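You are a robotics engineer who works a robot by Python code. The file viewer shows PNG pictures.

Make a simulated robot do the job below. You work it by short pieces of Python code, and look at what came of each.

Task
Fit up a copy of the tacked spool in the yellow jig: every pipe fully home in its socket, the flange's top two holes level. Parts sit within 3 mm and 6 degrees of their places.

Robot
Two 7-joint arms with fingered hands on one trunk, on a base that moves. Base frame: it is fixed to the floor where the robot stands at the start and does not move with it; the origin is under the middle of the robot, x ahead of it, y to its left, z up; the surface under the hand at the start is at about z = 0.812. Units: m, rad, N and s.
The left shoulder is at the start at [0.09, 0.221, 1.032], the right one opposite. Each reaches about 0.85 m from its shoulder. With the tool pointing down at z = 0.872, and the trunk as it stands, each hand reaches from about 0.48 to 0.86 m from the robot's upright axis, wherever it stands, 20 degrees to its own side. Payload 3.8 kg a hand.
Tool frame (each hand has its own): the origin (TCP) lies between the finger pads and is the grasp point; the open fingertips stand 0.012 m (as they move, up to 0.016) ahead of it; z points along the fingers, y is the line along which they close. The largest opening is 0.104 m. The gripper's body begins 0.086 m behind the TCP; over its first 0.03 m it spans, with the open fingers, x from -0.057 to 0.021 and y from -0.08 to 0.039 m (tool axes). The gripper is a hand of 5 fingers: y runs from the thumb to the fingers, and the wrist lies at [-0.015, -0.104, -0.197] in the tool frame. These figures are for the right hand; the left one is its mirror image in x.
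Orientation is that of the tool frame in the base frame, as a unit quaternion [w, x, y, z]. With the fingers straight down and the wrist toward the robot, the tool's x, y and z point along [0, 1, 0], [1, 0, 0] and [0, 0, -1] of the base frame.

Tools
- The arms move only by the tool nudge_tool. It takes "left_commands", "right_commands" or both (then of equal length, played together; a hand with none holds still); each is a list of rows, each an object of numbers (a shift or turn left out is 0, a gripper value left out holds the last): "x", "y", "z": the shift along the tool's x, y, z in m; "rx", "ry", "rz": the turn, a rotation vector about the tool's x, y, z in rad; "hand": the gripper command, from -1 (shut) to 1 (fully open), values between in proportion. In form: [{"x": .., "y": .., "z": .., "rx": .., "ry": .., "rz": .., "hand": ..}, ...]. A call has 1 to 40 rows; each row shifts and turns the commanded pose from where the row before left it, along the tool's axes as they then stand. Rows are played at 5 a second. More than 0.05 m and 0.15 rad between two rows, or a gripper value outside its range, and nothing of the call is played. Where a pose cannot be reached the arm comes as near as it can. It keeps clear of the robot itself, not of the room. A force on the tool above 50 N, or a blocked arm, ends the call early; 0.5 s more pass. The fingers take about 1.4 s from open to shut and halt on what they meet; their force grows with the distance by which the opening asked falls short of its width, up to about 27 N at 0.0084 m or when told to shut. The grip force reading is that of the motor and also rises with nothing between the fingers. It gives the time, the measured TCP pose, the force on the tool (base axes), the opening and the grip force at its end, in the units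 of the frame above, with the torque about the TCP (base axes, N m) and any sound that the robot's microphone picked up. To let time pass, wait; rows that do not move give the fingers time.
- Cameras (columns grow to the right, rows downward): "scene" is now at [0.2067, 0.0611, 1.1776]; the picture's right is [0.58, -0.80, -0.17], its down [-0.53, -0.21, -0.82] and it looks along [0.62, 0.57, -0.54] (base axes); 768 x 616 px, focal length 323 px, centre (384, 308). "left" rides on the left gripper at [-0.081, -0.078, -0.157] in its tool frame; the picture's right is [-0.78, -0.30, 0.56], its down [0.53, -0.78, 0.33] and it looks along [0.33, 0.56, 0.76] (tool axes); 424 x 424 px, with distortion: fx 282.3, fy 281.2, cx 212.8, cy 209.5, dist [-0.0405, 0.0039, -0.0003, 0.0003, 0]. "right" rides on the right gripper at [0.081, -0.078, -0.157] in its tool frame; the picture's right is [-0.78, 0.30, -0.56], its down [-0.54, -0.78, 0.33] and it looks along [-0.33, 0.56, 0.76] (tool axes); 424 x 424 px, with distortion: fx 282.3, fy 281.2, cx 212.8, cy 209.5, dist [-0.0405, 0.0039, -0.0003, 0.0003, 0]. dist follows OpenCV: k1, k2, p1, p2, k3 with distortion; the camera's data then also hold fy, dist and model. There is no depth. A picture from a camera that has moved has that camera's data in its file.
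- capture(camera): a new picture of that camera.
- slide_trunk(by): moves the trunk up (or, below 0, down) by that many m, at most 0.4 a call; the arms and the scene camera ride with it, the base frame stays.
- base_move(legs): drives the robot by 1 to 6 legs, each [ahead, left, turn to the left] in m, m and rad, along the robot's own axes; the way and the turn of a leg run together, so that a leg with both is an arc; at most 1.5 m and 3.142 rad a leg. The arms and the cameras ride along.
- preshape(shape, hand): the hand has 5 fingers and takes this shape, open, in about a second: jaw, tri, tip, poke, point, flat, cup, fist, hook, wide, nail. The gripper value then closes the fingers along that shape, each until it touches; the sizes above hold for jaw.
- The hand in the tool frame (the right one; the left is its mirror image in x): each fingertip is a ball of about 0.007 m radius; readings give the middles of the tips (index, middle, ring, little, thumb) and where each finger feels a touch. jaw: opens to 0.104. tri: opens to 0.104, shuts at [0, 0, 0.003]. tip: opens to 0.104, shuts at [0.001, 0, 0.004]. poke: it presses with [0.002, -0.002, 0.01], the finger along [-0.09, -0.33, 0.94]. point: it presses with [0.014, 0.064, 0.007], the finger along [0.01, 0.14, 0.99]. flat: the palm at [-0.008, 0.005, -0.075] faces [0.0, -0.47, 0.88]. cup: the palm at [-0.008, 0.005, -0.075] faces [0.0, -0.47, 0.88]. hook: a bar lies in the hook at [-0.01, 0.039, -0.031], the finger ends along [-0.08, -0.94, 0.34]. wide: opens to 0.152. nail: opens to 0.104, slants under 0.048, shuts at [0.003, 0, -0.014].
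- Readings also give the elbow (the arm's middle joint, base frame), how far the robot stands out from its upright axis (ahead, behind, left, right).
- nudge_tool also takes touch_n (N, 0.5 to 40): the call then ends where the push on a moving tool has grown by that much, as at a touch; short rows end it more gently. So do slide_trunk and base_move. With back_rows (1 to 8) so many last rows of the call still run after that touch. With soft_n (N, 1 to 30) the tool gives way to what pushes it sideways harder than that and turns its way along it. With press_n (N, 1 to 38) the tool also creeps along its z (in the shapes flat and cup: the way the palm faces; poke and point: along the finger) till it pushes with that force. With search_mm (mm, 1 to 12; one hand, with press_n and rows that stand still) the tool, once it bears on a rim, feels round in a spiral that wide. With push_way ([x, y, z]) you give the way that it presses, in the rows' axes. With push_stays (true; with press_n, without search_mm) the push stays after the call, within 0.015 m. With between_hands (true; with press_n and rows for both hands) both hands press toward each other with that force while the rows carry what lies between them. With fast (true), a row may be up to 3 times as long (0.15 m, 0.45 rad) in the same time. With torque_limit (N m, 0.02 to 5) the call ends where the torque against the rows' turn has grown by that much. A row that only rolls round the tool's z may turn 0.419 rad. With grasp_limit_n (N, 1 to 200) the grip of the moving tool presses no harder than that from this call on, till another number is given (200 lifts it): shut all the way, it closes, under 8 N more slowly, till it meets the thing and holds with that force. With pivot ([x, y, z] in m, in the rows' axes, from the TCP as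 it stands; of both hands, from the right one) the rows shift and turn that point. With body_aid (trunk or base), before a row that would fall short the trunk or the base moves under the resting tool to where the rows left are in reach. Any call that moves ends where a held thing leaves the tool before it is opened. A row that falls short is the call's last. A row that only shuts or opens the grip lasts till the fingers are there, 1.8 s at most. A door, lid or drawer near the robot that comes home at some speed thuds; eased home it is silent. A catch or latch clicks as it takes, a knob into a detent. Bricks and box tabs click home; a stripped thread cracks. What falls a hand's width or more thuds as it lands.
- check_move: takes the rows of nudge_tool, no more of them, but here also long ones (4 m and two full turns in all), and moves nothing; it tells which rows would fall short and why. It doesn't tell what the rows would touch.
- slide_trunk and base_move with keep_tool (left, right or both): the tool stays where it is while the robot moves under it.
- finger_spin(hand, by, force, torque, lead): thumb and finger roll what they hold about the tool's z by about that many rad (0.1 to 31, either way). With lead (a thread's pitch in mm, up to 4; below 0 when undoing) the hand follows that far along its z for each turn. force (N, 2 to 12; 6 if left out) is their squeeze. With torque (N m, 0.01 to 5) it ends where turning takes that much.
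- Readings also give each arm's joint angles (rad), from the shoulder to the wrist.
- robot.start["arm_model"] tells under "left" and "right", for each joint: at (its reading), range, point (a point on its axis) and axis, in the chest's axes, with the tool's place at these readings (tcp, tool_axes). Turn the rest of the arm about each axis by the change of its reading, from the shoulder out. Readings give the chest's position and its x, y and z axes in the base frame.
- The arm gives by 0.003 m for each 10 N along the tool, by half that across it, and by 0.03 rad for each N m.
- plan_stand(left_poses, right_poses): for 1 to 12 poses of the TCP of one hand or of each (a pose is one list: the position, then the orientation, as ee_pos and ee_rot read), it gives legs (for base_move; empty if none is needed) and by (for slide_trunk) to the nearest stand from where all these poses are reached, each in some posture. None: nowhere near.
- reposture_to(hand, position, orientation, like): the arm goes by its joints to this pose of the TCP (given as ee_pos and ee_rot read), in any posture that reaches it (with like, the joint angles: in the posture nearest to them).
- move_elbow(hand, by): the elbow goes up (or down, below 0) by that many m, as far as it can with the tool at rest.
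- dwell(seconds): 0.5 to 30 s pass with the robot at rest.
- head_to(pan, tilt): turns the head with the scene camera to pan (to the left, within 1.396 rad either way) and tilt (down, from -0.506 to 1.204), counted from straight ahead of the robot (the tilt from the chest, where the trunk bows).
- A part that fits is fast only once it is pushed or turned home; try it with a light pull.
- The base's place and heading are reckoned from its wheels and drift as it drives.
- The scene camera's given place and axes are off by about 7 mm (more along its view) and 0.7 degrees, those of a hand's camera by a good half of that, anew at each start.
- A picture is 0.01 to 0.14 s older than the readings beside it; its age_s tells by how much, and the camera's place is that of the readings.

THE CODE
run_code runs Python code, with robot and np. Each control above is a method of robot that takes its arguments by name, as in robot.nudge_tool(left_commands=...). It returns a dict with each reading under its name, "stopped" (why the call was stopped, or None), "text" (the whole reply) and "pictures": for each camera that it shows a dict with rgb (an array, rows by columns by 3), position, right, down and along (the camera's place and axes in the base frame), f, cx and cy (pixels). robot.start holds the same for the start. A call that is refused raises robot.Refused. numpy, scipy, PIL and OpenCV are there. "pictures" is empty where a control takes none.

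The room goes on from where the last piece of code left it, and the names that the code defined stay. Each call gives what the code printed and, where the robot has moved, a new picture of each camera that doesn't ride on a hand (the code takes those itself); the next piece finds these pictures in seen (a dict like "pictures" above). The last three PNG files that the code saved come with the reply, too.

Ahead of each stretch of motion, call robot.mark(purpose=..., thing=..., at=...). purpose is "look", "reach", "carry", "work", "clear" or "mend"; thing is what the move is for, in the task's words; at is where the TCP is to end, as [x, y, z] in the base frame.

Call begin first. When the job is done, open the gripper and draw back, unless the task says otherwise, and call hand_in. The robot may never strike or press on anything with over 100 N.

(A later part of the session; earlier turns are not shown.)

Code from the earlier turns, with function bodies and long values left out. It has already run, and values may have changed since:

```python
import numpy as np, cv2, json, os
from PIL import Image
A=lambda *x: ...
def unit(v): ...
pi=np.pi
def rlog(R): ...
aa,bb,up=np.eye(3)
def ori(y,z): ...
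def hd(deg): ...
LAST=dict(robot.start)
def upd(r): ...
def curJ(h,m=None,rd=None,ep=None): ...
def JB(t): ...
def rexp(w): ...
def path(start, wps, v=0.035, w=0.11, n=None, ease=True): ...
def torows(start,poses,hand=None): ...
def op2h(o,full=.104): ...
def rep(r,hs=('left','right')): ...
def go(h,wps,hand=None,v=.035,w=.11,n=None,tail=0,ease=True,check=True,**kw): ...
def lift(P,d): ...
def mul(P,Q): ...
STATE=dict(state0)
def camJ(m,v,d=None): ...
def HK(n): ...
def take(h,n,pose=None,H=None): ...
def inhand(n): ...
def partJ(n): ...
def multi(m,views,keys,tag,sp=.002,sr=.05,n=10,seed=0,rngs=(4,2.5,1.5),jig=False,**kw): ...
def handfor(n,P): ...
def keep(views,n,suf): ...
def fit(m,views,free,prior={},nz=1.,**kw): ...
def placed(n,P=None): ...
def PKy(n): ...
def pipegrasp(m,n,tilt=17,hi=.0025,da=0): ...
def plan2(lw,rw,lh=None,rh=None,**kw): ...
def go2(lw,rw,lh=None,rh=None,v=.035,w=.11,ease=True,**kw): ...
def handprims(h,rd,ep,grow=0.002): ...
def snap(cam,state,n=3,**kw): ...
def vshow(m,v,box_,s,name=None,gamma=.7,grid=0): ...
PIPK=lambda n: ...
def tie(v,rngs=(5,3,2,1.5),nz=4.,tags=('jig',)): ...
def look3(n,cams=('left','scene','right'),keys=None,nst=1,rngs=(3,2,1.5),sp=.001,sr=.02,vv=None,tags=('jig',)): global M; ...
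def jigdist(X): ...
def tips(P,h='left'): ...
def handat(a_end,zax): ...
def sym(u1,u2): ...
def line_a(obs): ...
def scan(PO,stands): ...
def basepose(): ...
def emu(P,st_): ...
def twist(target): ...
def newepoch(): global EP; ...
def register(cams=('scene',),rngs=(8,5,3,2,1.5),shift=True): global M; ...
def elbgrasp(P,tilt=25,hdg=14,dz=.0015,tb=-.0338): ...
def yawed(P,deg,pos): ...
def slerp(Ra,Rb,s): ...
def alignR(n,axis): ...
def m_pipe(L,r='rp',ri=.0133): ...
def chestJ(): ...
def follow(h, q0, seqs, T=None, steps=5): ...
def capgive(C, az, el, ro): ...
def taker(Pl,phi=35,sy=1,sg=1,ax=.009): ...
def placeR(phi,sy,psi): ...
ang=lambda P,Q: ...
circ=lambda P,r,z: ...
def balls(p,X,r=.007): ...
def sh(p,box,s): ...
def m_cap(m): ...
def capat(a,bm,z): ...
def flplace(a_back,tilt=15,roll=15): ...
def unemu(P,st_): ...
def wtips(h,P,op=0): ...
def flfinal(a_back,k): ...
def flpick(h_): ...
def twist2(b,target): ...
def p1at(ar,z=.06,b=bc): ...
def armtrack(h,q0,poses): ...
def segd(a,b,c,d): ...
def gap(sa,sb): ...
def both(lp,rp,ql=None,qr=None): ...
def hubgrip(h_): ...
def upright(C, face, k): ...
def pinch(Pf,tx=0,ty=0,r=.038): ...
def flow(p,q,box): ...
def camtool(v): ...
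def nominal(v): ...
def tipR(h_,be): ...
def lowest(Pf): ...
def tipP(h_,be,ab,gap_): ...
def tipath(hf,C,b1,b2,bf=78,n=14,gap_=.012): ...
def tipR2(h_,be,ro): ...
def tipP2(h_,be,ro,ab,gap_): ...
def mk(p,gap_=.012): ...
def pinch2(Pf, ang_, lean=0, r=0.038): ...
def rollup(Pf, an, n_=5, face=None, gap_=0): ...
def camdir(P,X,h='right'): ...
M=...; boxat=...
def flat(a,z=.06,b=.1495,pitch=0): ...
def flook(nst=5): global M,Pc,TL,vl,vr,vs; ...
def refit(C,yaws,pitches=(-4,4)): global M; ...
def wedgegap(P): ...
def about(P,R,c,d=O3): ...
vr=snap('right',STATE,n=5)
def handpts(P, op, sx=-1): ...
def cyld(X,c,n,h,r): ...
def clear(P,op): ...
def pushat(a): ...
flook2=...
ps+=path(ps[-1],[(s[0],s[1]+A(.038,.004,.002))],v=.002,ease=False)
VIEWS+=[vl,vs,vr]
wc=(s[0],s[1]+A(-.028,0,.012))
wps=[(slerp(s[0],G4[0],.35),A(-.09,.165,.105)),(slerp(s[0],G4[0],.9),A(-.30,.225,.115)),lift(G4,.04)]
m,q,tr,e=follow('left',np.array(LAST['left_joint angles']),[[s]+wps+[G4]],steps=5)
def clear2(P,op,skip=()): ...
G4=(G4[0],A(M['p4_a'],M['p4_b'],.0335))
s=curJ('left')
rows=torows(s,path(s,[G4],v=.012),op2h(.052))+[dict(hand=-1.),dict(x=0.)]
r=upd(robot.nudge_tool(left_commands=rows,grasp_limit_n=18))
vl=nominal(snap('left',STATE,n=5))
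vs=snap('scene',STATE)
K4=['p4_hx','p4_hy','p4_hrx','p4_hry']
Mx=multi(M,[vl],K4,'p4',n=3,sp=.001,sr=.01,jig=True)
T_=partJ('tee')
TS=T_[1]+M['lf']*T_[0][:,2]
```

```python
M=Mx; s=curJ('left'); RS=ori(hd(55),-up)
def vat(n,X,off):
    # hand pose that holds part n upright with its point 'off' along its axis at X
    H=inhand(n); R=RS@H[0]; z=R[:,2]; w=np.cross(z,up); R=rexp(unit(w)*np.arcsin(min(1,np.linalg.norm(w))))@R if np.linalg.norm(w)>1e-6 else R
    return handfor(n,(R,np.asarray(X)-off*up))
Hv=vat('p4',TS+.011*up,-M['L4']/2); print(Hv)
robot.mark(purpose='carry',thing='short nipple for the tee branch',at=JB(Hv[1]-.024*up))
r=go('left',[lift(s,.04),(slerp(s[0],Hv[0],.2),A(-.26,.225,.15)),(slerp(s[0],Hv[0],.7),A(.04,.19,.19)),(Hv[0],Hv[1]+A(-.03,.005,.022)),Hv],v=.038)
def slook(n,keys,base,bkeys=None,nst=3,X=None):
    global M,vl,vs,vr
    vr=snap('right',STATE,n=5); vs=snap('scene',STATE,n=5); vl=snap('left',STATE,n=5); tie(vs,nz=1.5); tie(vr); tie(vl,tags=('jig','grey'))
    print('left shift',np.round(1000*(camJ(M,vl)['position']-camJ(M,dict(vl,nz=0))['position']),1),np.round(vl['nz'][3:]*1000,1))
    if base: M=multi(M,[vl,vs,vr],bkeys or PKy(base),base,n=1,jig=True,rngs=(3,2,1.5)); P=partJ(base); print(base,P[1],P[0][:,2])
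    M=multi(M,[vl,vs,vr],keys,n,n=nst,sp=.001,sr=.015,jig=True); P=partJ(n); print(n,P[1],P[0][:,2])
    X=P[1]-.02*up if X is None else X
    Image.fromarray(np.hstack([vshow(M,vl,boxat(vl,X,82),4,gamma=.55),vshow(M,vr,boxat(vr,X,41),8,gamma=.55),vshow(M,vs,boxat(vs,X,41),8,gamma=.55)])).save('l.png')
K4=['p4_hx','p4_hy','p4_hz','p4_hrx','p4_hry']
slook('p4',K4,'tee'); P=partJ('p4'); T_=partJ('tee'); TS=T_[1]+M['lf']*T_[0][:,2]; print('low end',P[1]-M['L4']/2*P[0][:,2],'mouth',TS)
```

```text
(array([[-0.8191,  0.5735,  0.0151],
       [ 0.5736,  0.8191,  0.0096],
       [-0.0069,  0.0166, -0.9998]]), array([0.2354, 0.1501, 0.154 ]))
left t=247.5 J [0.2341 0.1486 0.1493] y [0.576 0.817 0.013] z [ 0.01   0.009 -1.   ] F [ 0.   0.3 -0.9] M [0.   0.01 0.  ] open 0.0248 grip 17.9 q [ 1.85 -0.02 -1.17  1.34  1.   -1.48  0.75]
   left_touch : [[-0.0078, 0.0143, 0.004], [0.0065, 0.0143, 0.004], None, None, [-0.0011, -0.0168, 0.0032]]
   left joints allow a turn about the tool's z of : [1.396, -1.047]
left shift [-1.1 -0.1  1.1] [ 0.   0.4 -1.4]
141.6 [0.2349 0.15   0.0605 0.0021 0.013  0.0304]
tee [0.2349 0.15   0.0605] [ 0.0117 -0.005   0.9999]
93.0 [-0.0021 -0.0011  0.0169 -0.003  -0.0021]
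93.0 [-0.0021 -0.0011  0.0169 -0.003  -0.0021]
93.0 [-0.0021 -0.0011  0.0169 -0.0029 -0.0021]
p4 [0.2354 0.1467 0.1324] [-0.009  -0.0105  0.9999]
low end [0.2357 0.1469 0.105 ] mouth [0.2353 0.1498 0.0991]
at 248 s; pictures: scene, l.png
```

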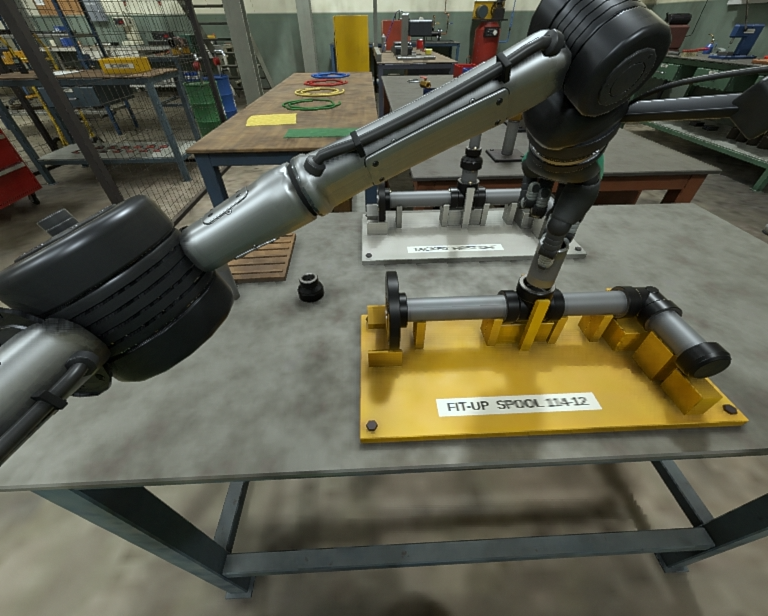

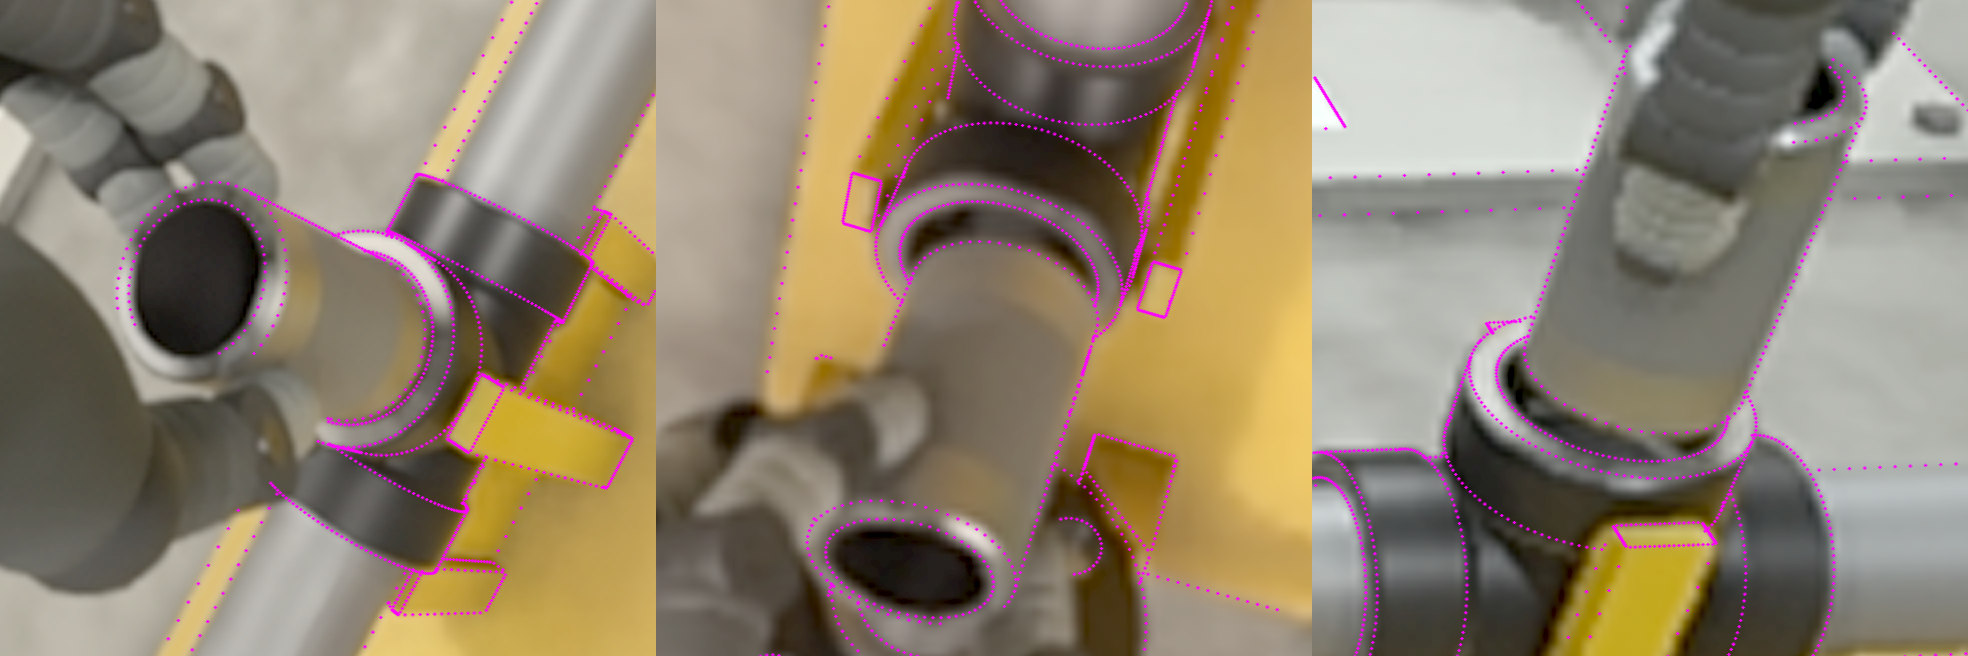

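```python
import inspect
s=curJ('left'); print(s[1], partJ('p4')[1], TS)
G1=vat('p4',A(TS[0],TS[1],0.1025),-M['L4']/2); G2=vat('p4',A(TS[0],TS[1],0.084),-M['L4']/2)
print(G1[1],G2[1], np.degrees(rlog(s[0].T@G1[0])))
robot.mark(purpose='carry',thing='pipe into the tee branch socket',at=[float(x) for x in JB(G2[1])])
rows=torows(s,path(s,[G1],v=.0025,ease=False))+torows(G1,path(G1,[G2],v=.003,ease=False))
r=upd(robot.nudge_tool(left_commands=rows,touch_n=8)); rep(r,('left',))
P=partJ('p4'); print('low end',P[1]-M['L4']/2*P[0][:,2])
slook('p4',HK('p4')[:5],'tee',bkeys=['teeP_hx','teeP_hy','teeP_hrx'])
P=partJ('p4'); print('low end',P[1]-M['L4']/2*P[0][:,2])
```

```text
[0.2341 0.1486 0.1493] [0.2354 0.1467 0.1324] [0.2353 0.1498 0.0991]
[0.2342 0.152  0.1468] [0.2342 0.152  0.1283] [ 0.7882  0.0767 -0.1704]
left t=249.8 J [0.2345 0.1506 0.1293] y [0.575 0.818 0.004] z [ 0.001  0.004 -1.   ] F [ 0.9  0.6 -0.1] M [ 0.03 -0.02 -0.05] open 0.0246 grip 18.3 q [ 1.87 -0.   -1.24  1.34  1.04 -1.43  0.77]
   left_touch : [[-0.008, 0.0159, 0.0039], [0.0077, 0.0135, 0.0038], None, None, [-0.0015, -0.0166, 0.0033]]
   left joints allow a turn about the tool's z of : [1.396, -1.047]
low end [0.2356 0.1487 0.085 ]
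left shift [-1.1  0.7  1.2] [-0.3  0.5 -2.2]
134.5 [0.2348 0.15   0.0013]
tee [0.2348 0.15   0.0605] [ 0.0117 -0.0042  0.9999]
50.2 [-0.0009  0.0005  0.017  -0.0265 -0.0364]
50.1 [-0.0009  0.0004  0.017  -0.0256 -0.0364]
49.3 [-0.0009  0.0004  0.0169 -0.025  -0.0368]
p4 [0.2355 0.1505 0.1123] [-0.0417 -0.005   0.9991]
low end [0.2366 0.1507 0.085 ]
at 250 s; pictures: scene, l.png
```

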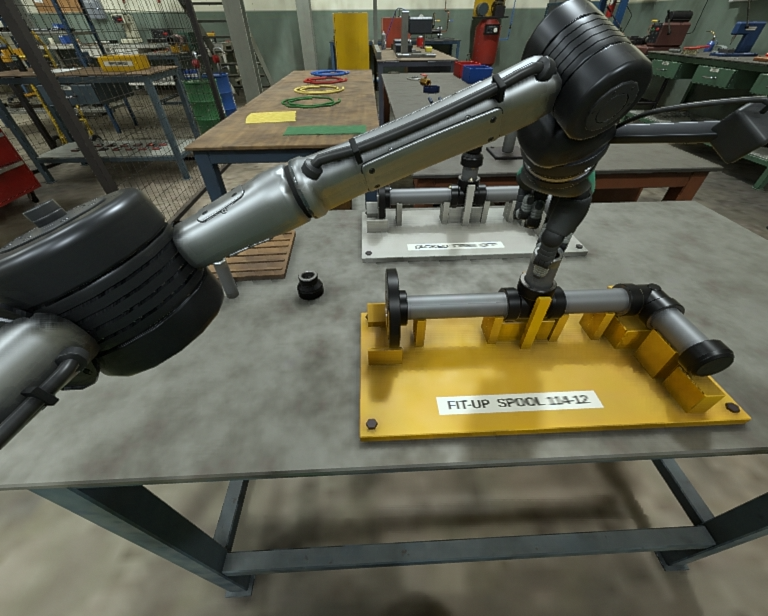

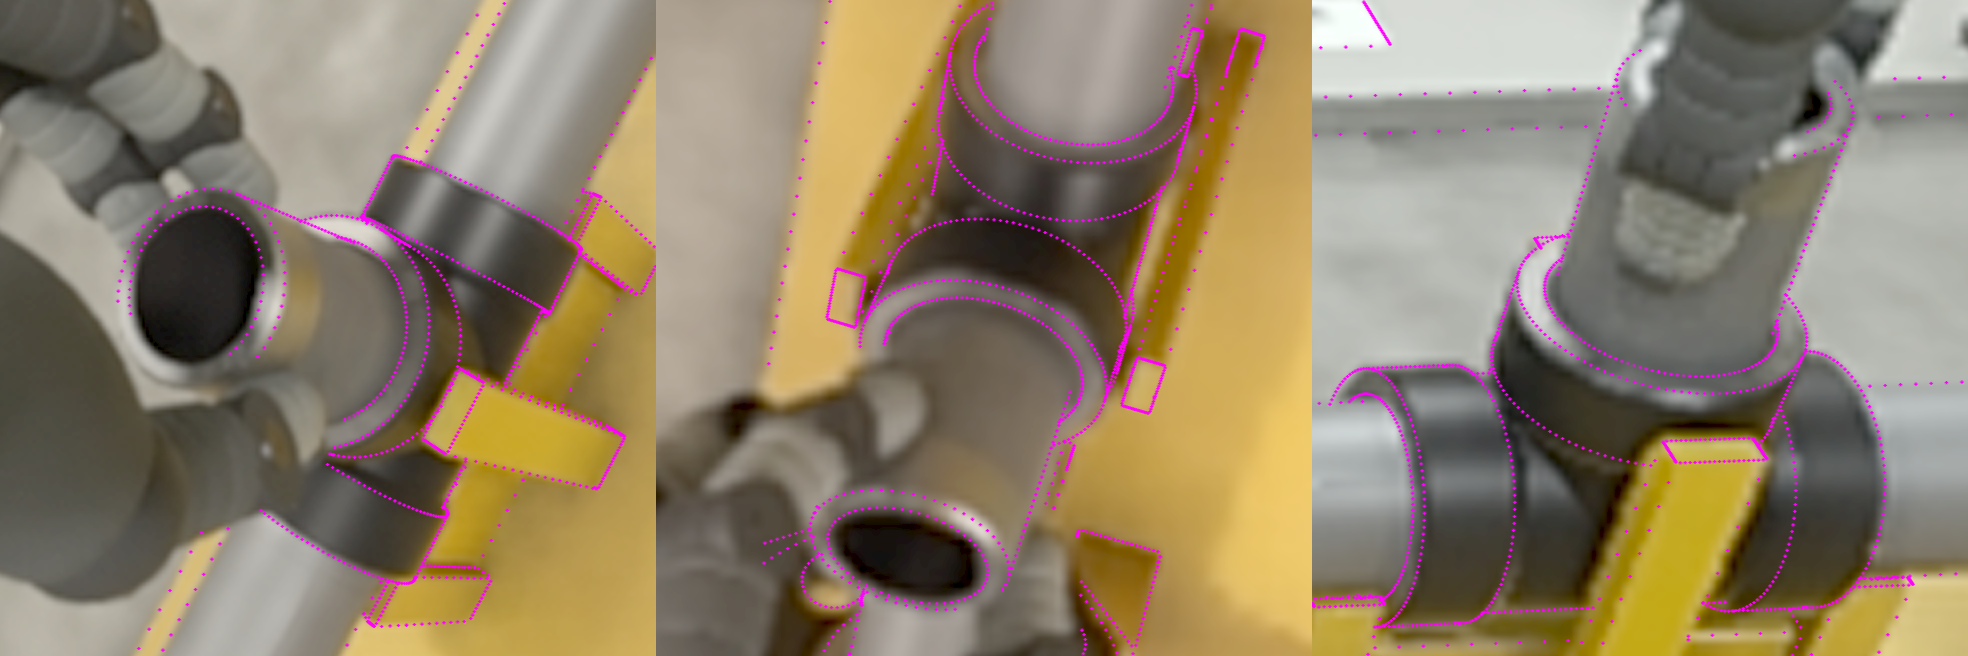

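```python
s=curJ('left')
robot.mark(purpose='work',thing='press the pipe home in the tee branch',at=[float(x) for x in JB(s[1]-.003*up)])
r=upd(robot.nudge_tool(left_commands=torows(s,path(s,[lift(s,-.006)],v=.0012,ease=False)),touch_n=6)); rep(r,('left',))
P=partJ('p4'); print('low end',P[1]-M['L4']/2*P[0][:,2])
slook('p4',HK('p4')[:5],'tee',bkeys=['teeP_hx','teeP_hy','teeP_hrx'])
P=partJ('p4'); print('low end',P[1]-M['L4']/2*P[0][:,2])
```

```text
STOPPED stopped in row 5 (left hand): the force on the tool changed by as much as was asked; the commanded pose now lies on the row's line, as far along as the tool got
left t=251.3 J [0.2348 0.1509 0.129 ] y [0.575 0.818 0.004] z [ 0.001  0.004 -1.   ] F [ 0.9 -0.   1.2] M [0.   0.03 0.01] open 0.0257 grip 17.5 q [ 1.87 -0.   -1.24  1.34  1.04 -1.43  0.77]
   left_touch : [[-0.0084, 0.0151, 0.0039], [0.0069, 0.0141, 0.0048], None, None, [-0.0005, -0.0165, 0.0029]]
   left joints allow a turn about the tool's z of : [1.396, -1.047]
   stopped in row 5 (left hand) : the force on the tool changed by as much as was asked; the commanded pose now lies on the row's line, as far along as the tool got
low end [0.237  0.151  0.0847]
left shift [-1.1  0.8  1.2] [-0.4  0.9 -2.5]
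138.2 [0.2348 0.15   0.0004]
tee [0.2348 0.15   0.0605] [ 0.0117 -0.0033  0.9999]
49.0 [-0.0006  0.0003  0.0167 -0.0228 -0.0445]
48.8 [-0.0006  0.0002  0.0166 -0.0232 -0.044 ]
48.7 [-0.0006  0.0002  0.0166 -0.0226 -0.0438]
p4 [0.2355 0.1509 0.1123] [-0.0462  0.0027  0.9989]
low end [0.2367 0.1508 0.0849]
at 251 s; pictures: scene, l.png
```

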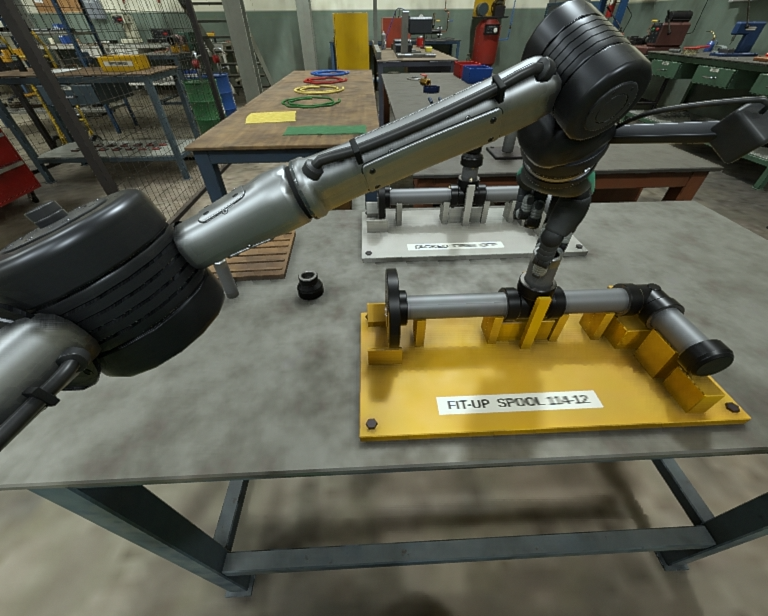

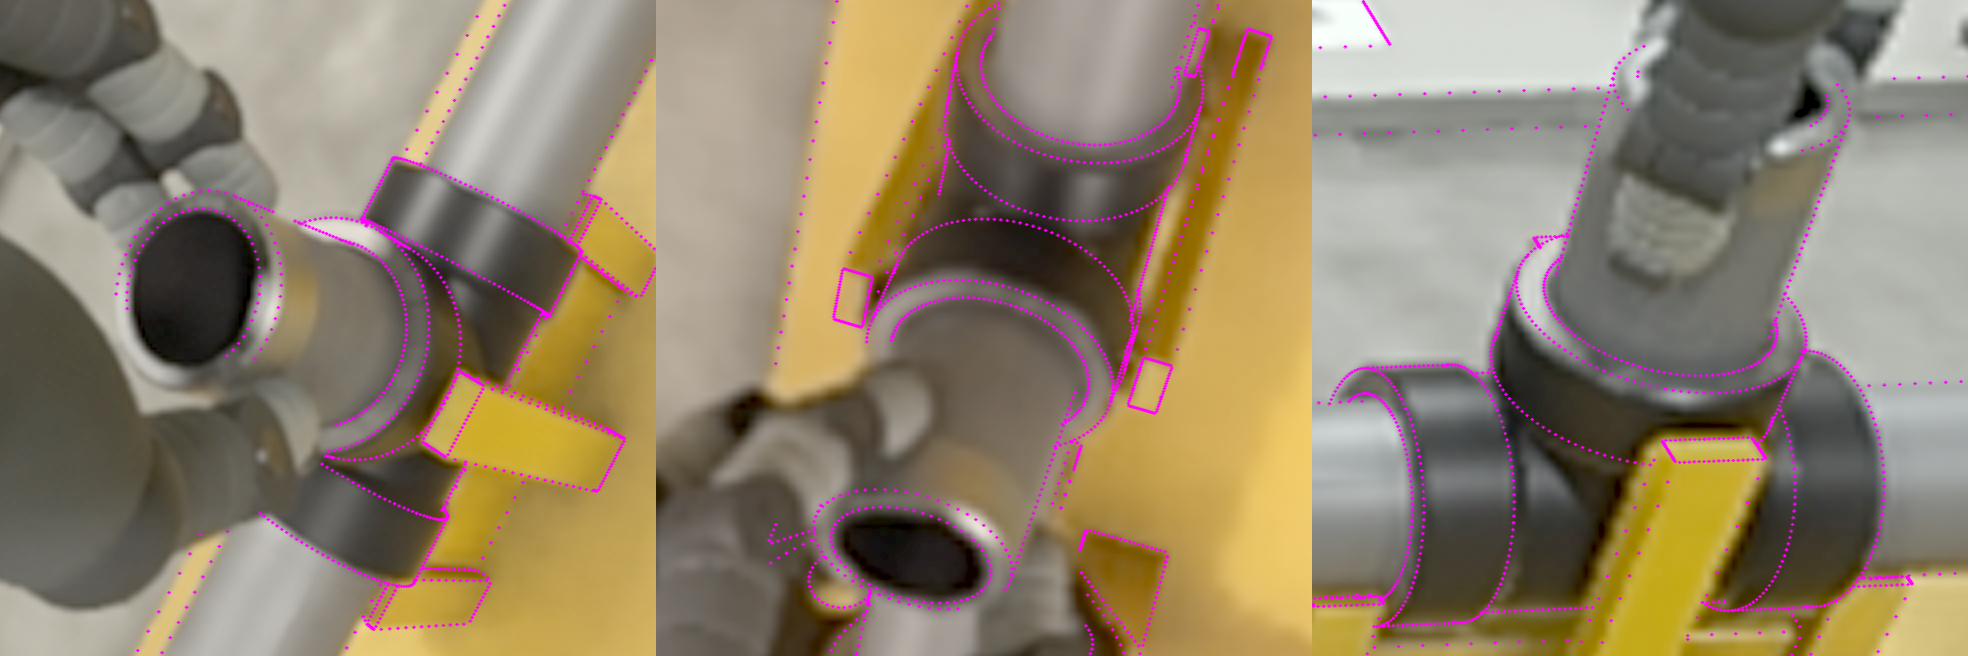

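```python
s=curJ('left')
RP=ori(hd(85),-up)
GR=(RP,A(M['red_a'],M['red_b'],M['zt']+M['r3']-.008+.003))
print(GR[1],clear2(GR,.056,skip=('red',)),clear2(GR,.056))
W1=lift(s,.032); W2=(slerp(s[0],RP,.6),A(.05,.232,.165)); W3=lift(GR,.10); W3=(RP,W3[1]+A(.012,-.004,0)); H=lift(GR,.045)
ps=path(s,[W1,W2,W3,H],v=.035)
for p in ps:
    X,r=handpts(p,.056); 
    dfl=(cyld(X,A(.0387,.1496,.06),aa,.0265,.0533)-r).min(); dp4=(cyld(X,A(.2353,.15,.085),up,.0547,.0167)-r).min()
    print(p[1],'flange %.3f p4 %.3f'%(dfl,dp4),clear2(p,.056))
c=robot.check_move(left_commands=torows(s,ps)); print(c['text'])
```

```text
[-0.0912  0.2795  0.0226] {'p5': np.float64(0.079)} {'p5': np.float64(0.079), 'red': np.float64(0.005)}
[0.2348 0.1509 0.1402] flange 0.144 p4 0.010 {'p5': np.float64(0.436), 'red': np.float64(0.32)}
[0.2301 0.1531 0.1621] flange 0.145 p4 0.019 {'p5': np.float64(0.442), 'red': np.float64(0.325)}
[0.2003 0.1669 0.1636] flange 0.118 p4 0.026 {'p5': np.float64(0.412), 'red': np.float64(0.297)}
[0.1703 0.1805 0.1642] flange 0.092 p4 0.050 {'p5': np.float64(0.382), 'red': np.float64(0.27)}
[0.1403 0.194  0.1646] flange 0.069 p4 0.081 {'p5': np.float64(0.352), 'red': np.float64(0.245)}
[0.1102 0.2072 0.1648] flange 0.052 p4 0.113 {'p5': np.float64(0.322), 'red': np.float64(0.221)}
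[0.0799 0.2201 0.165 ] flange 0.047 p4 0.146 {'p5': np.float64(0.292), 'red': np.float64(0.197)}
[0.0494 0.2322 0.165 ] flange 0.052 p4 0.179 {'p5': np.float64(0.263), 'red': np.float64(0.173)}
[0.0185 0.2433 0.1624] flange 0.061 p4 0.193 {'p5': np.float64(0.234), 'red': np.float64(0.151)}
[-0.0121  0.2537  0.1563] flange 0.077 p4 0.205 {'p5': np.float64(0.204), 'red': np.float64(0.13)}
[-0.042   0.2635  0.1468] flange 0.097 p4 0.218 {'p5': np.float64(0.174), 'red': np.float64(0.112)}
[-0.0699  0.2725  0.1321] flange 0.118 p4 0.229 {'p5': np.float64(0.143), 'red': np.float64(0.094)}
[-0.0848  0.2774  0.1044] flange 0.126 p4 0.228 {'p5': np.float64(0.114), 'red': np.float64(0.067)}
[-0.0891  0.2788  0.0786] flange 0.104 p4 0.221 {'p5': np.float64(0.097), 'red': np.float64(0.042)}
[-0.0912  0.2795  0.0676] flange 0.095 p4 0.219 {'p5': np.float64(0.09), 'red': np.float64(0.032)}
every row is in reach
left fingertips at the last pose, as now bent (base frame): [[0.605, 0.48, 0.874], [0.6, 0.497, 0.874], [0.574, 0.507, 0.944], [0.57, 0.519, 0.949], [0.563, 0.479, 0.876]]
at 251 s; pictures: scene
```

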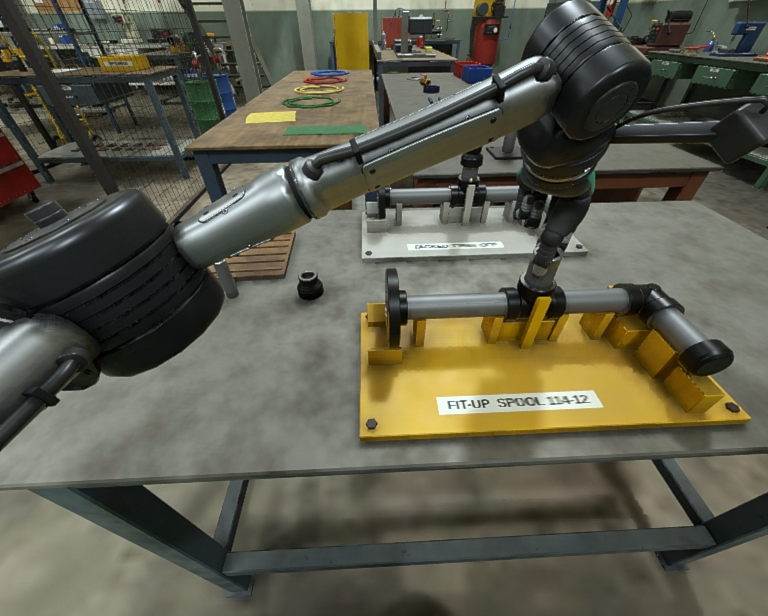

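```python
s=curJ('left'); placed('p4')
robot.mark(purpose='clear',thing='pipe in the tee branch',at=[float(x) for x in JB(s[1]+.03*up)])
W0=lift(s,.028)
rows=[dict(hand=op2h(.054)),dict(x=0.)]+torows(s,[lift(s,.005),lift(s,.015),W0])
r=upd(robot.nudge_tool(left_commands=rows)); rep(r,('left',))
s=curJ('left')
W1=(s[0],s[1]+A(-.012,.006,.016)); W2=(slerp(s[0],RP,.6),A(.05,.232,.17))
robot.mark(purpose='reach',thing='reducer',at=[float(x) for x in JB(GR[1])])
r=go('left',[W1,W2,W3,H],v=.035,hand=op2h(.058))
vl=snap('left',STATE,n=5); vs=snap('scene',STATE,n=5); tie(vs,nz=1.5)
vn=nominal(vl)
m2=multi(M,[vn],['red_a','red_b'],'red',n=3); m3=multi(M,[vs],['red_a','red_b'],'red',n=3)
X=A(M['red_a'],M['red_b'],.01)
Image.fromarray(np.hstack([vshow(m2,vn,boxat(vn,X,100),4,gamma=.6),vshow(m3,vs,boxat(vs,X,50),8,gamma=.6)])).save('l.png')
```

```text
left t=254.5 J [0.2347 0.1516 0.157 ] y [0.575 0.818 0.001] z [-0.001  0.002 -1.   ] F [-0.6 -1.2 -0.1] M [ 0.    0.   -0.03] open 0.0534 grip 0.1 q [ 1.91 -0.03 -1.2   1.3   1.06 -1.46  0.74]
   left joints allow a turn about the tool's z of : [1.396, -1.047]
left t=257.7 J [-0.0922  0.2786  0.0651] y [ 0.089  0.996 -0.005] z [ 0.003 -0.005 -1.   ] F [0.9 0.2 0.3] M [-0.01  0.03 -0.01] open 0.0566 grip 0.0 q [ 1.66  0.73 -1.16  1.61  0.96 -1.4   0.8 ]
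   left joints allow a turn about the tool's z of : [1.745, -1.92]
31.1 [-0.0907  0.2789]
30.9 [-0.0908  0.2788]
11.6 [-0.0895  0.2844]
19.5 [-0.091   0.2799]
19.5 [-0.0909  0.2799]
19.5 [-0.091   0.2799]
at 258 s; pictures: scene, l.png
```

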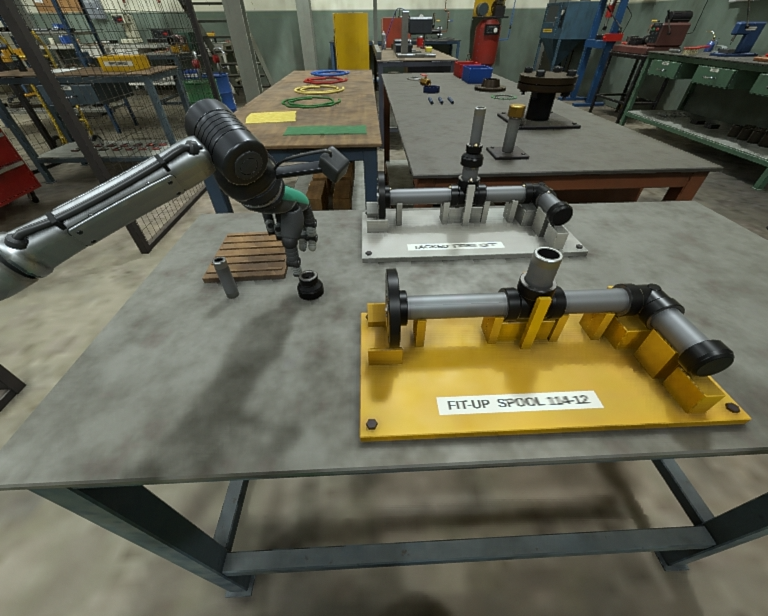

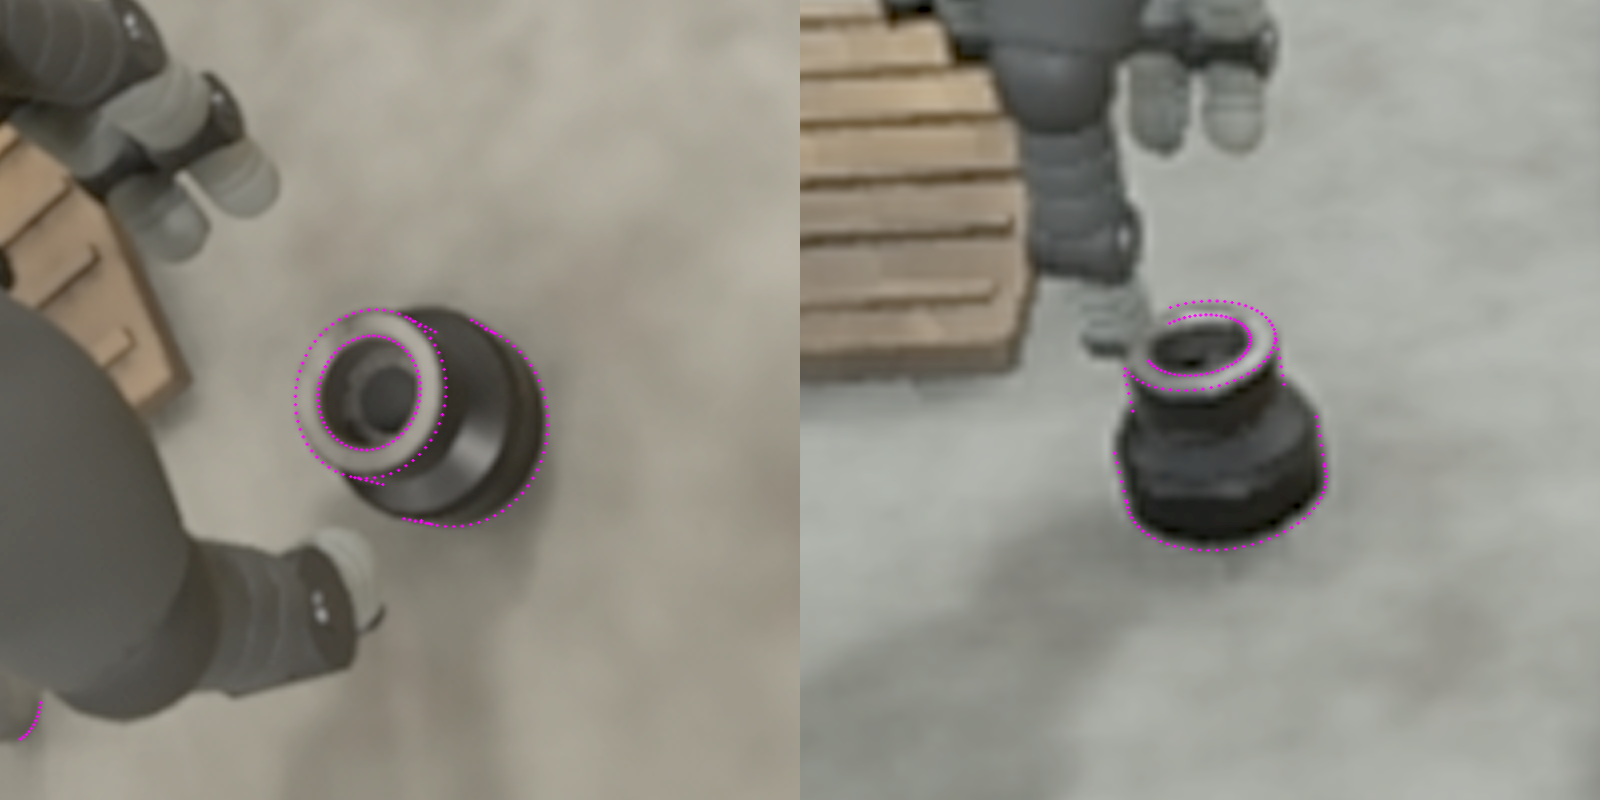

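```python
vr=snap('right',STATE,n=5); tie(vr)
M=multi(M,[vs,vr],PKy('p4')[:5],'p4',n=3,sp=.001,sr=.015,jig=True); P=partJ('p4'); print('p4',P[1],P[0][:,2],'top',P[1]+M['L4']/2*P[0][:,2])
X=A(.235,.15,.12)
Image.fromarray(np.hstack([vshow(M,vr,boxat(vr,X,50),8,gamma=.6),vshow(M,vs,boxat(vs,X,50),8,gamma=.6)])).save('p.png')
M['red_a'],M['red_b']=-0.0908,0.2790
GR=(RP,A(M['red_a'],M['red_b'],.0238))
s=curJ('left')
rows=torows(s,path(s,[(RP,GR[1]+.02*up),GR],v=.011),op2h(.056))+[dict(x=0.),dict(hand=-1.),dict(x=0.)]
r=upd(robot.nudge_tool(left_commands=rows,grasp_limit_n=18)); rep(r,('left',))
take('left','red'); print(inhand('red'))
vl=snap('left',STATE,n=5); vn=nominal(vl)
Image.fromarray(vshow(M,vn,boxat(vn,A(M['red_a'],M['red_b'],.01),100),4,gamma=.6)).save('l.png')
```

```text
41.4 [ 0.2346  0.1495  0.1186  0.1097 -0.0676]
35.8 [0.2349 0.15   0.1189 0.0717 0.0001]
31.7 [ 0.2355  0.1504  0.1118  0.0337 -0.0297]
p4 [0.2346 0.1495 0.1186] [-0.1134 -0.1064  0.9878] top [0.2315 0.1466 0.1457]
left t=261.5 J [-0.0907  0.2803  0.0241] y [ 0.086  0.996 -0.005] z [ 0.003 -0.005 -1.   ] F [-0.  -0.4 -0.1] M [ 0.    0.01 -0.01] open 0.0258 grip 14.0 q [ 1.61  0.74 -1.21  1.61  0.92 -1.32  0.84]
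   left_mean force : [0.12, -0.16, 0.09]
   left_touch : [[-0.0072, 0.0134, 0.0044], [0.0058, 0.014, 0.0042], None, None, [-0.0002, -0.0168, 0.0032]]
   right_mean force : [-0.02, 0.06, 0.08]
   left joints allow a turn about the tool's z of : [1.745, -1.92]
(array([[-0.9963,  0.0861, -0.0037],
       [ 0.0861,  0.9963, -0.0047],
       [ 0.0033, -0.005 , -1.    ]]), array([ 0.0001, -0.0011,  0.0355]))
at 261 s; pictures: scene, p.png, l.png
```

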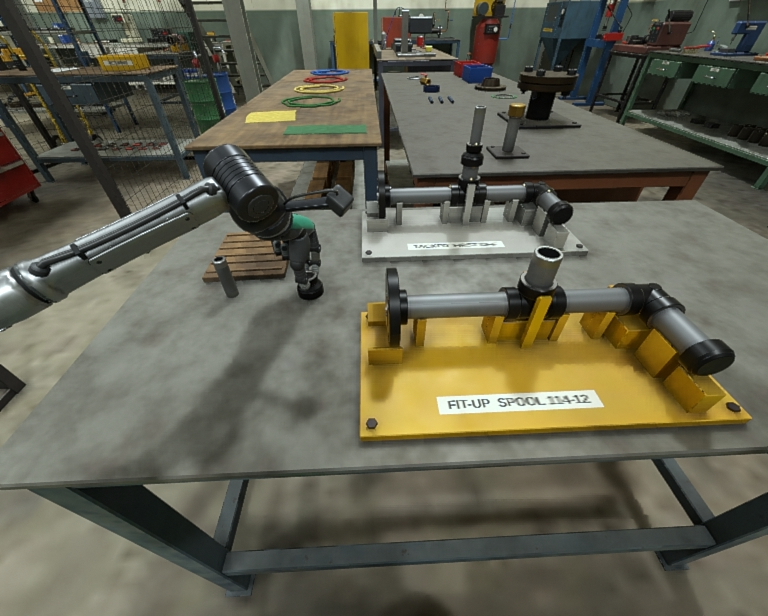

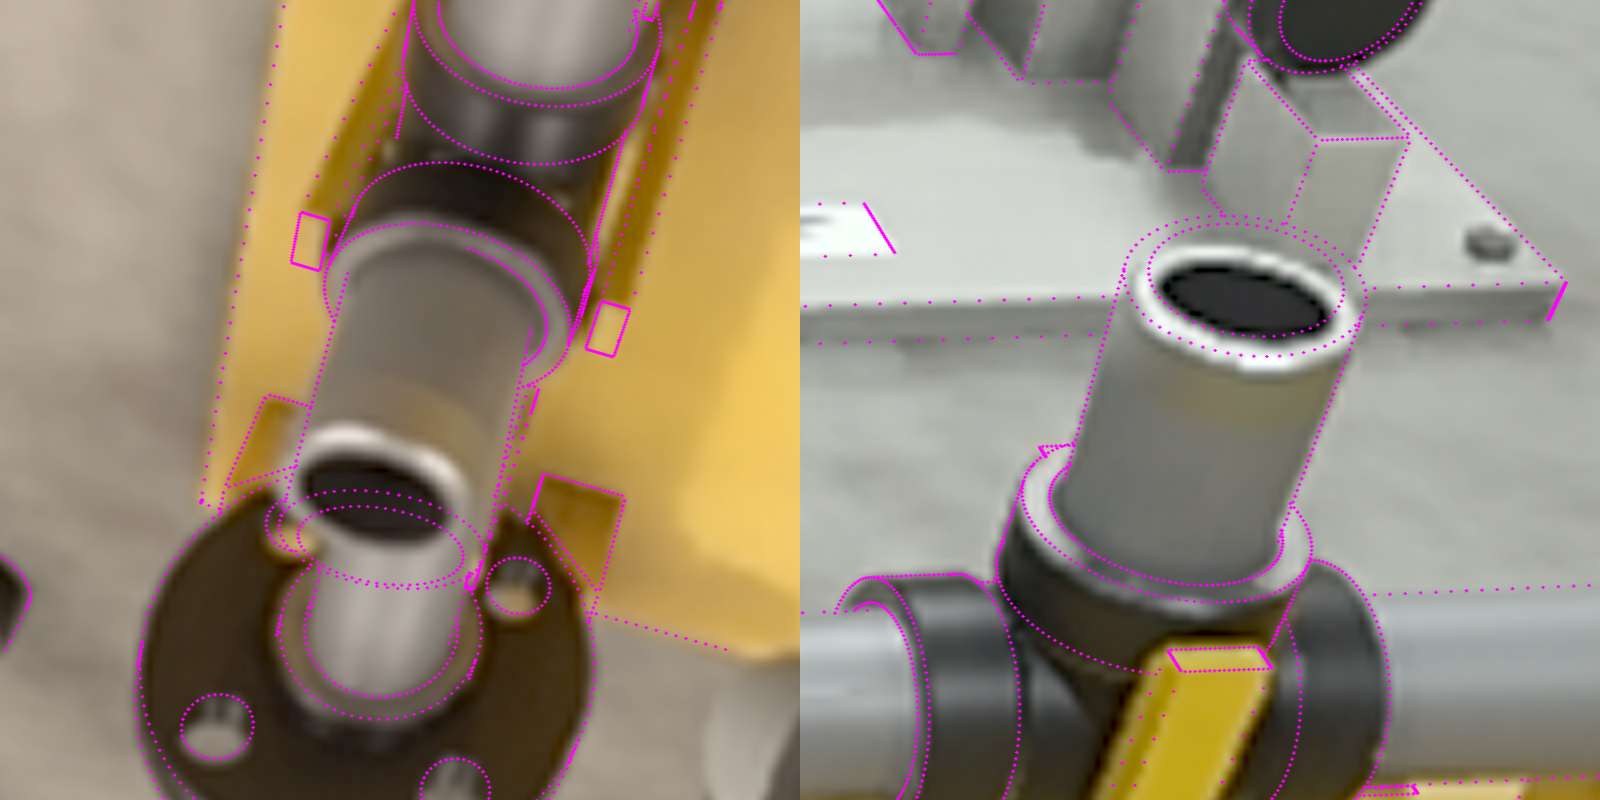

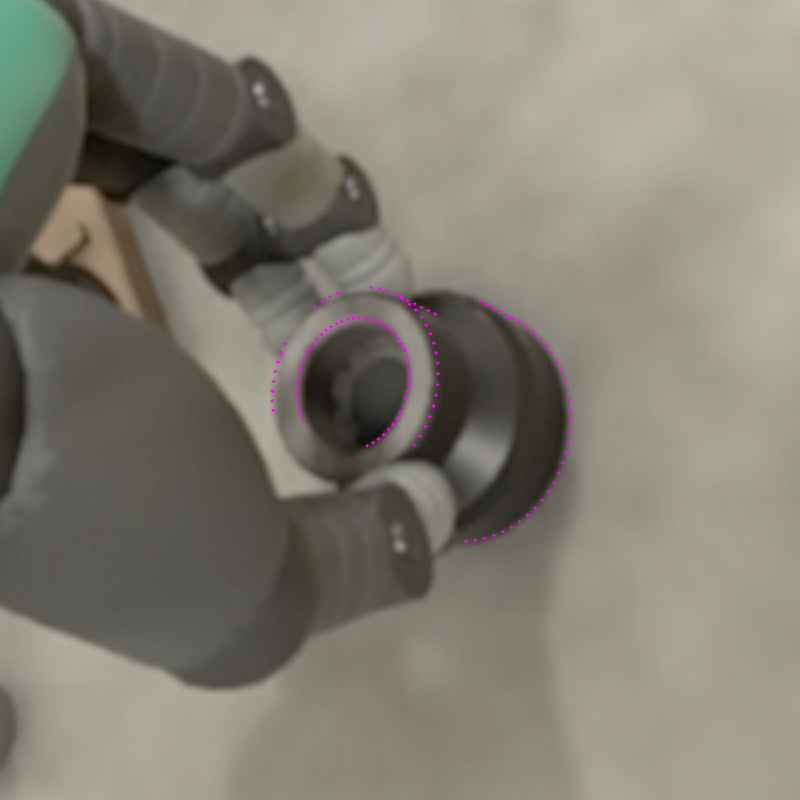

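```python
placed('p4',(np.eye(3),A(.2352,.150,.1123)))
vr=snap('right',STATE,n=6); vs=snap('scene',STATE,n=6); tie(vs,nz=1.5); tie(vr)
X=A(.235,.15,.12)
Image.fromarray(np.hstack([vshow(M,vr,boxat(vr,X,40),10,gamma=.6),vshow(M,vs,boxat(vs,X,40),10,gamma=.6)])).save('p.png')
print(boxat(vr,X,40),boxat(vs,X,40))
```

```text
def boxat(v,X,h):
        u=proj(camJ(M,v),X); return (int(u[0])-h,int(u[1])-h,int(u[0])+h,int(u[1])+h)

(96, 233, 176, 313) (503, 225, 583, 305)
at 261 s; pictures: p.png
```

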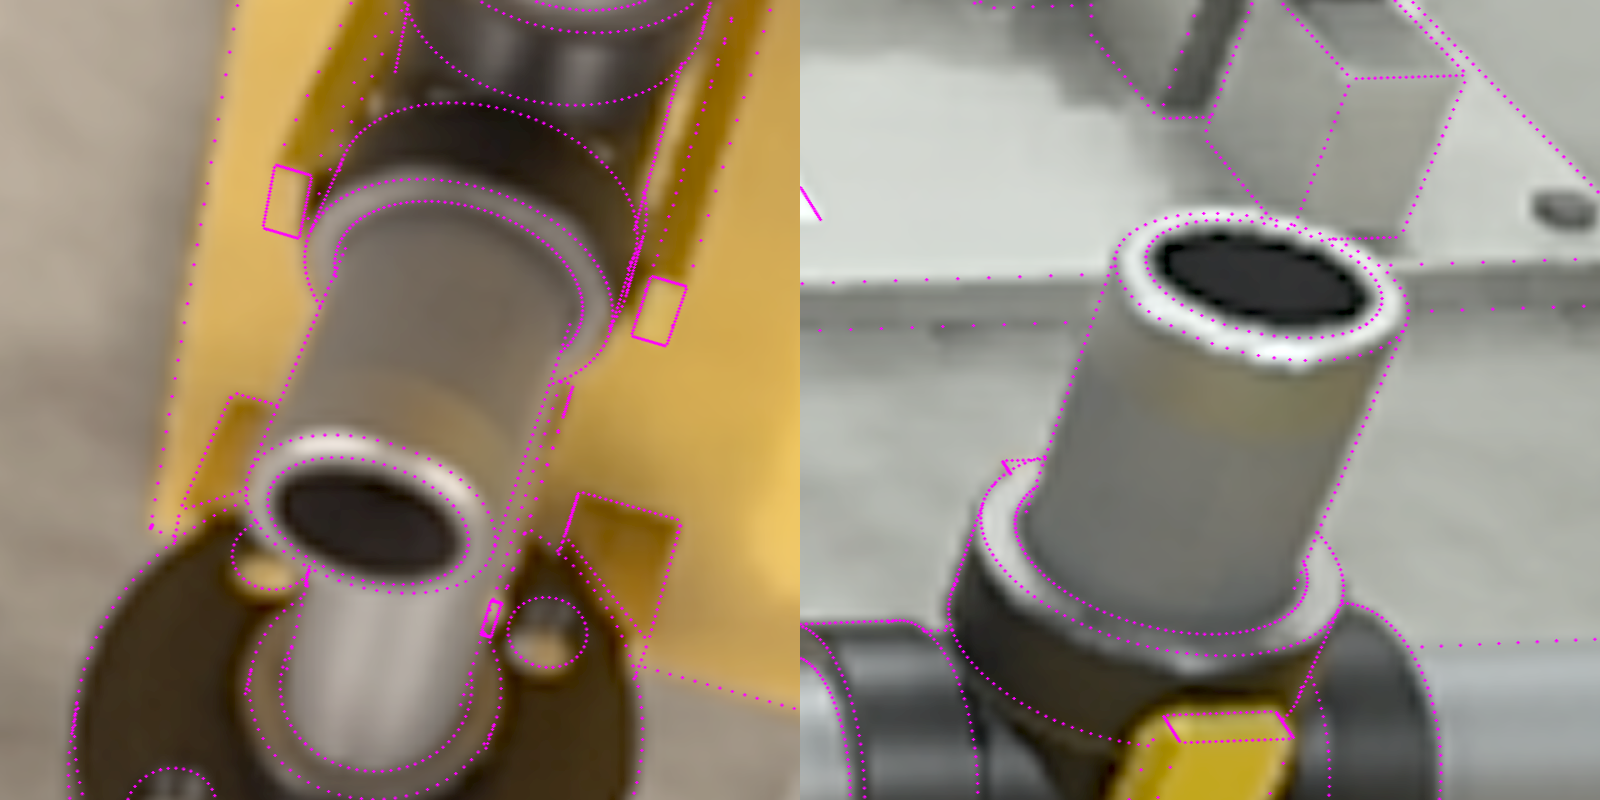

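```python
T4=A(.2350,.1500,.1396)
s=curJ('left'); print(s[1])
Hh=vat('red',T4+.013*up,0); print(Hh[1])
W1=lift(s,.03); W2=(slerp(s[0],Hh[0],.25),A(-.04,.265,.15)); W3=(slerp(s[0],Hh[0],.7),A(.10,.21,.208)); W4=(Hh[0],Hh[1]+A(-.012,.005,.014))
ps=path(s,[W1,W2,W3,W4,Hh],v=.032)
for p in ps:
    P=mul(p,inhand('red')); Xs=np.array([P[1]+.0225*(np.cos(t)*aa+np.sin(t)*bb) for t in np.linspace(0,2*pi,16)])
    print(p[1],'flange %.3f p4 %.3f'%(cyld(Xs,A(.0387,.1496,.06),aa,.0265,.0533).min(),cyld(Xs,A(.2353,.15,.085),up,.0547,.0167).min()))
rows=torows(s,ps); c=robot.check_move(left_commands=rows); print(c['text'].split('\n')[0])
if 'short' not in c['text']:
    robot.mark(purpose='carry',thing='reducer',at=[float(x) for x in JB(vat('red',T4-.0133*up,0)[1])])
    r=upd(robot.nudge_tool(left_commands=rows)); rep(r,('left',))
    slook('red',HK('red')[:5],None,X=T4+.01*up)
```

```text
[-0.0907  0.2803  0.0241]
[0.2357 0.151  0.1881]
[-0.0907  0.2803  0.0344] flange 0.136 p4 0.323
[-0.0905  0.2802  0.0584] flange 0.131 p4 0.317
[-0.0834  0.2782  0.0875] flange 0.121 p4 0.306
[-0.0697  0.2742  0.114 ] flange 0.108 p4 0.290
[-0.052   0.2688  0.1378] flange 0.095 p4 0.271
[-0.0305  0.2618  0.1578] flange 0.081 p4 0.249
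[-0.0066  0.253   0.1739] flange 0.070 p4 0.224
[0.0187 0.2432 0.1872] flange 0.064 p4 0.197
[0.0449 0.2326 0.1977] flange 0.065 p4 0.170
[0.072  0.2216 0.2051] flange 0.067 p4 0.142
[0.0997 0.2101 0.208 ] flange 0.070 p4 0.114
[0.1275 0.1983 0.2078] flange 0.078 p4 0.086
[0.1551 0.1862 0.2072] flange 0.092 p4 0.058
[0.1827 0.174  0.206 ] flange 0.111 p4 0.036
[0.2102 0.1618 0.2038] flange 0.134 p4 0.029
[0.2301 0.1534 0.1964] flange 0.150 p4 0.021
[0.2357 0.151  0.1881] flange 0.153 p4 0.014
every row is in reach
left t=265.4 J [0.2379 0.1514 0.1852] y [0.568 0.823 0.004] z [-0.002  0.006 -1.   ] F [ 1.1  0.4 -1.6] M [-0.01  0.03 -0.01] open 0.0245 grip 17.9 q [ 2.02 -0.04 -1.24  1.24  1.16 -1.46  0.74]
   left_touch : [[-0.0076, 0.014, 0.0045], [0.006, 0.0138, 0.0044], None, None, [0.0001, -0.017, 0.0024]]
   left joints allow a turn about the tool's z of : [1.222, -0.873]
left shift [-1.1  0.3  0.3] [-2.   2.1 -1.5]
54.1 [-0.0011 -0.0023  0.0356 -0.0101 -0.0112]
53.7 [-0.0011 -0.0023  0.0356 -0.0096 -0.0109]
53.6 [-0.0011 -0.0023  0.0356 -0.0092 -0.0109]
red [0.2375 0.1491 0.1495] [-0.0127 -0.0136  0.9998]
at 265 s; pictures: scene, l.png
```

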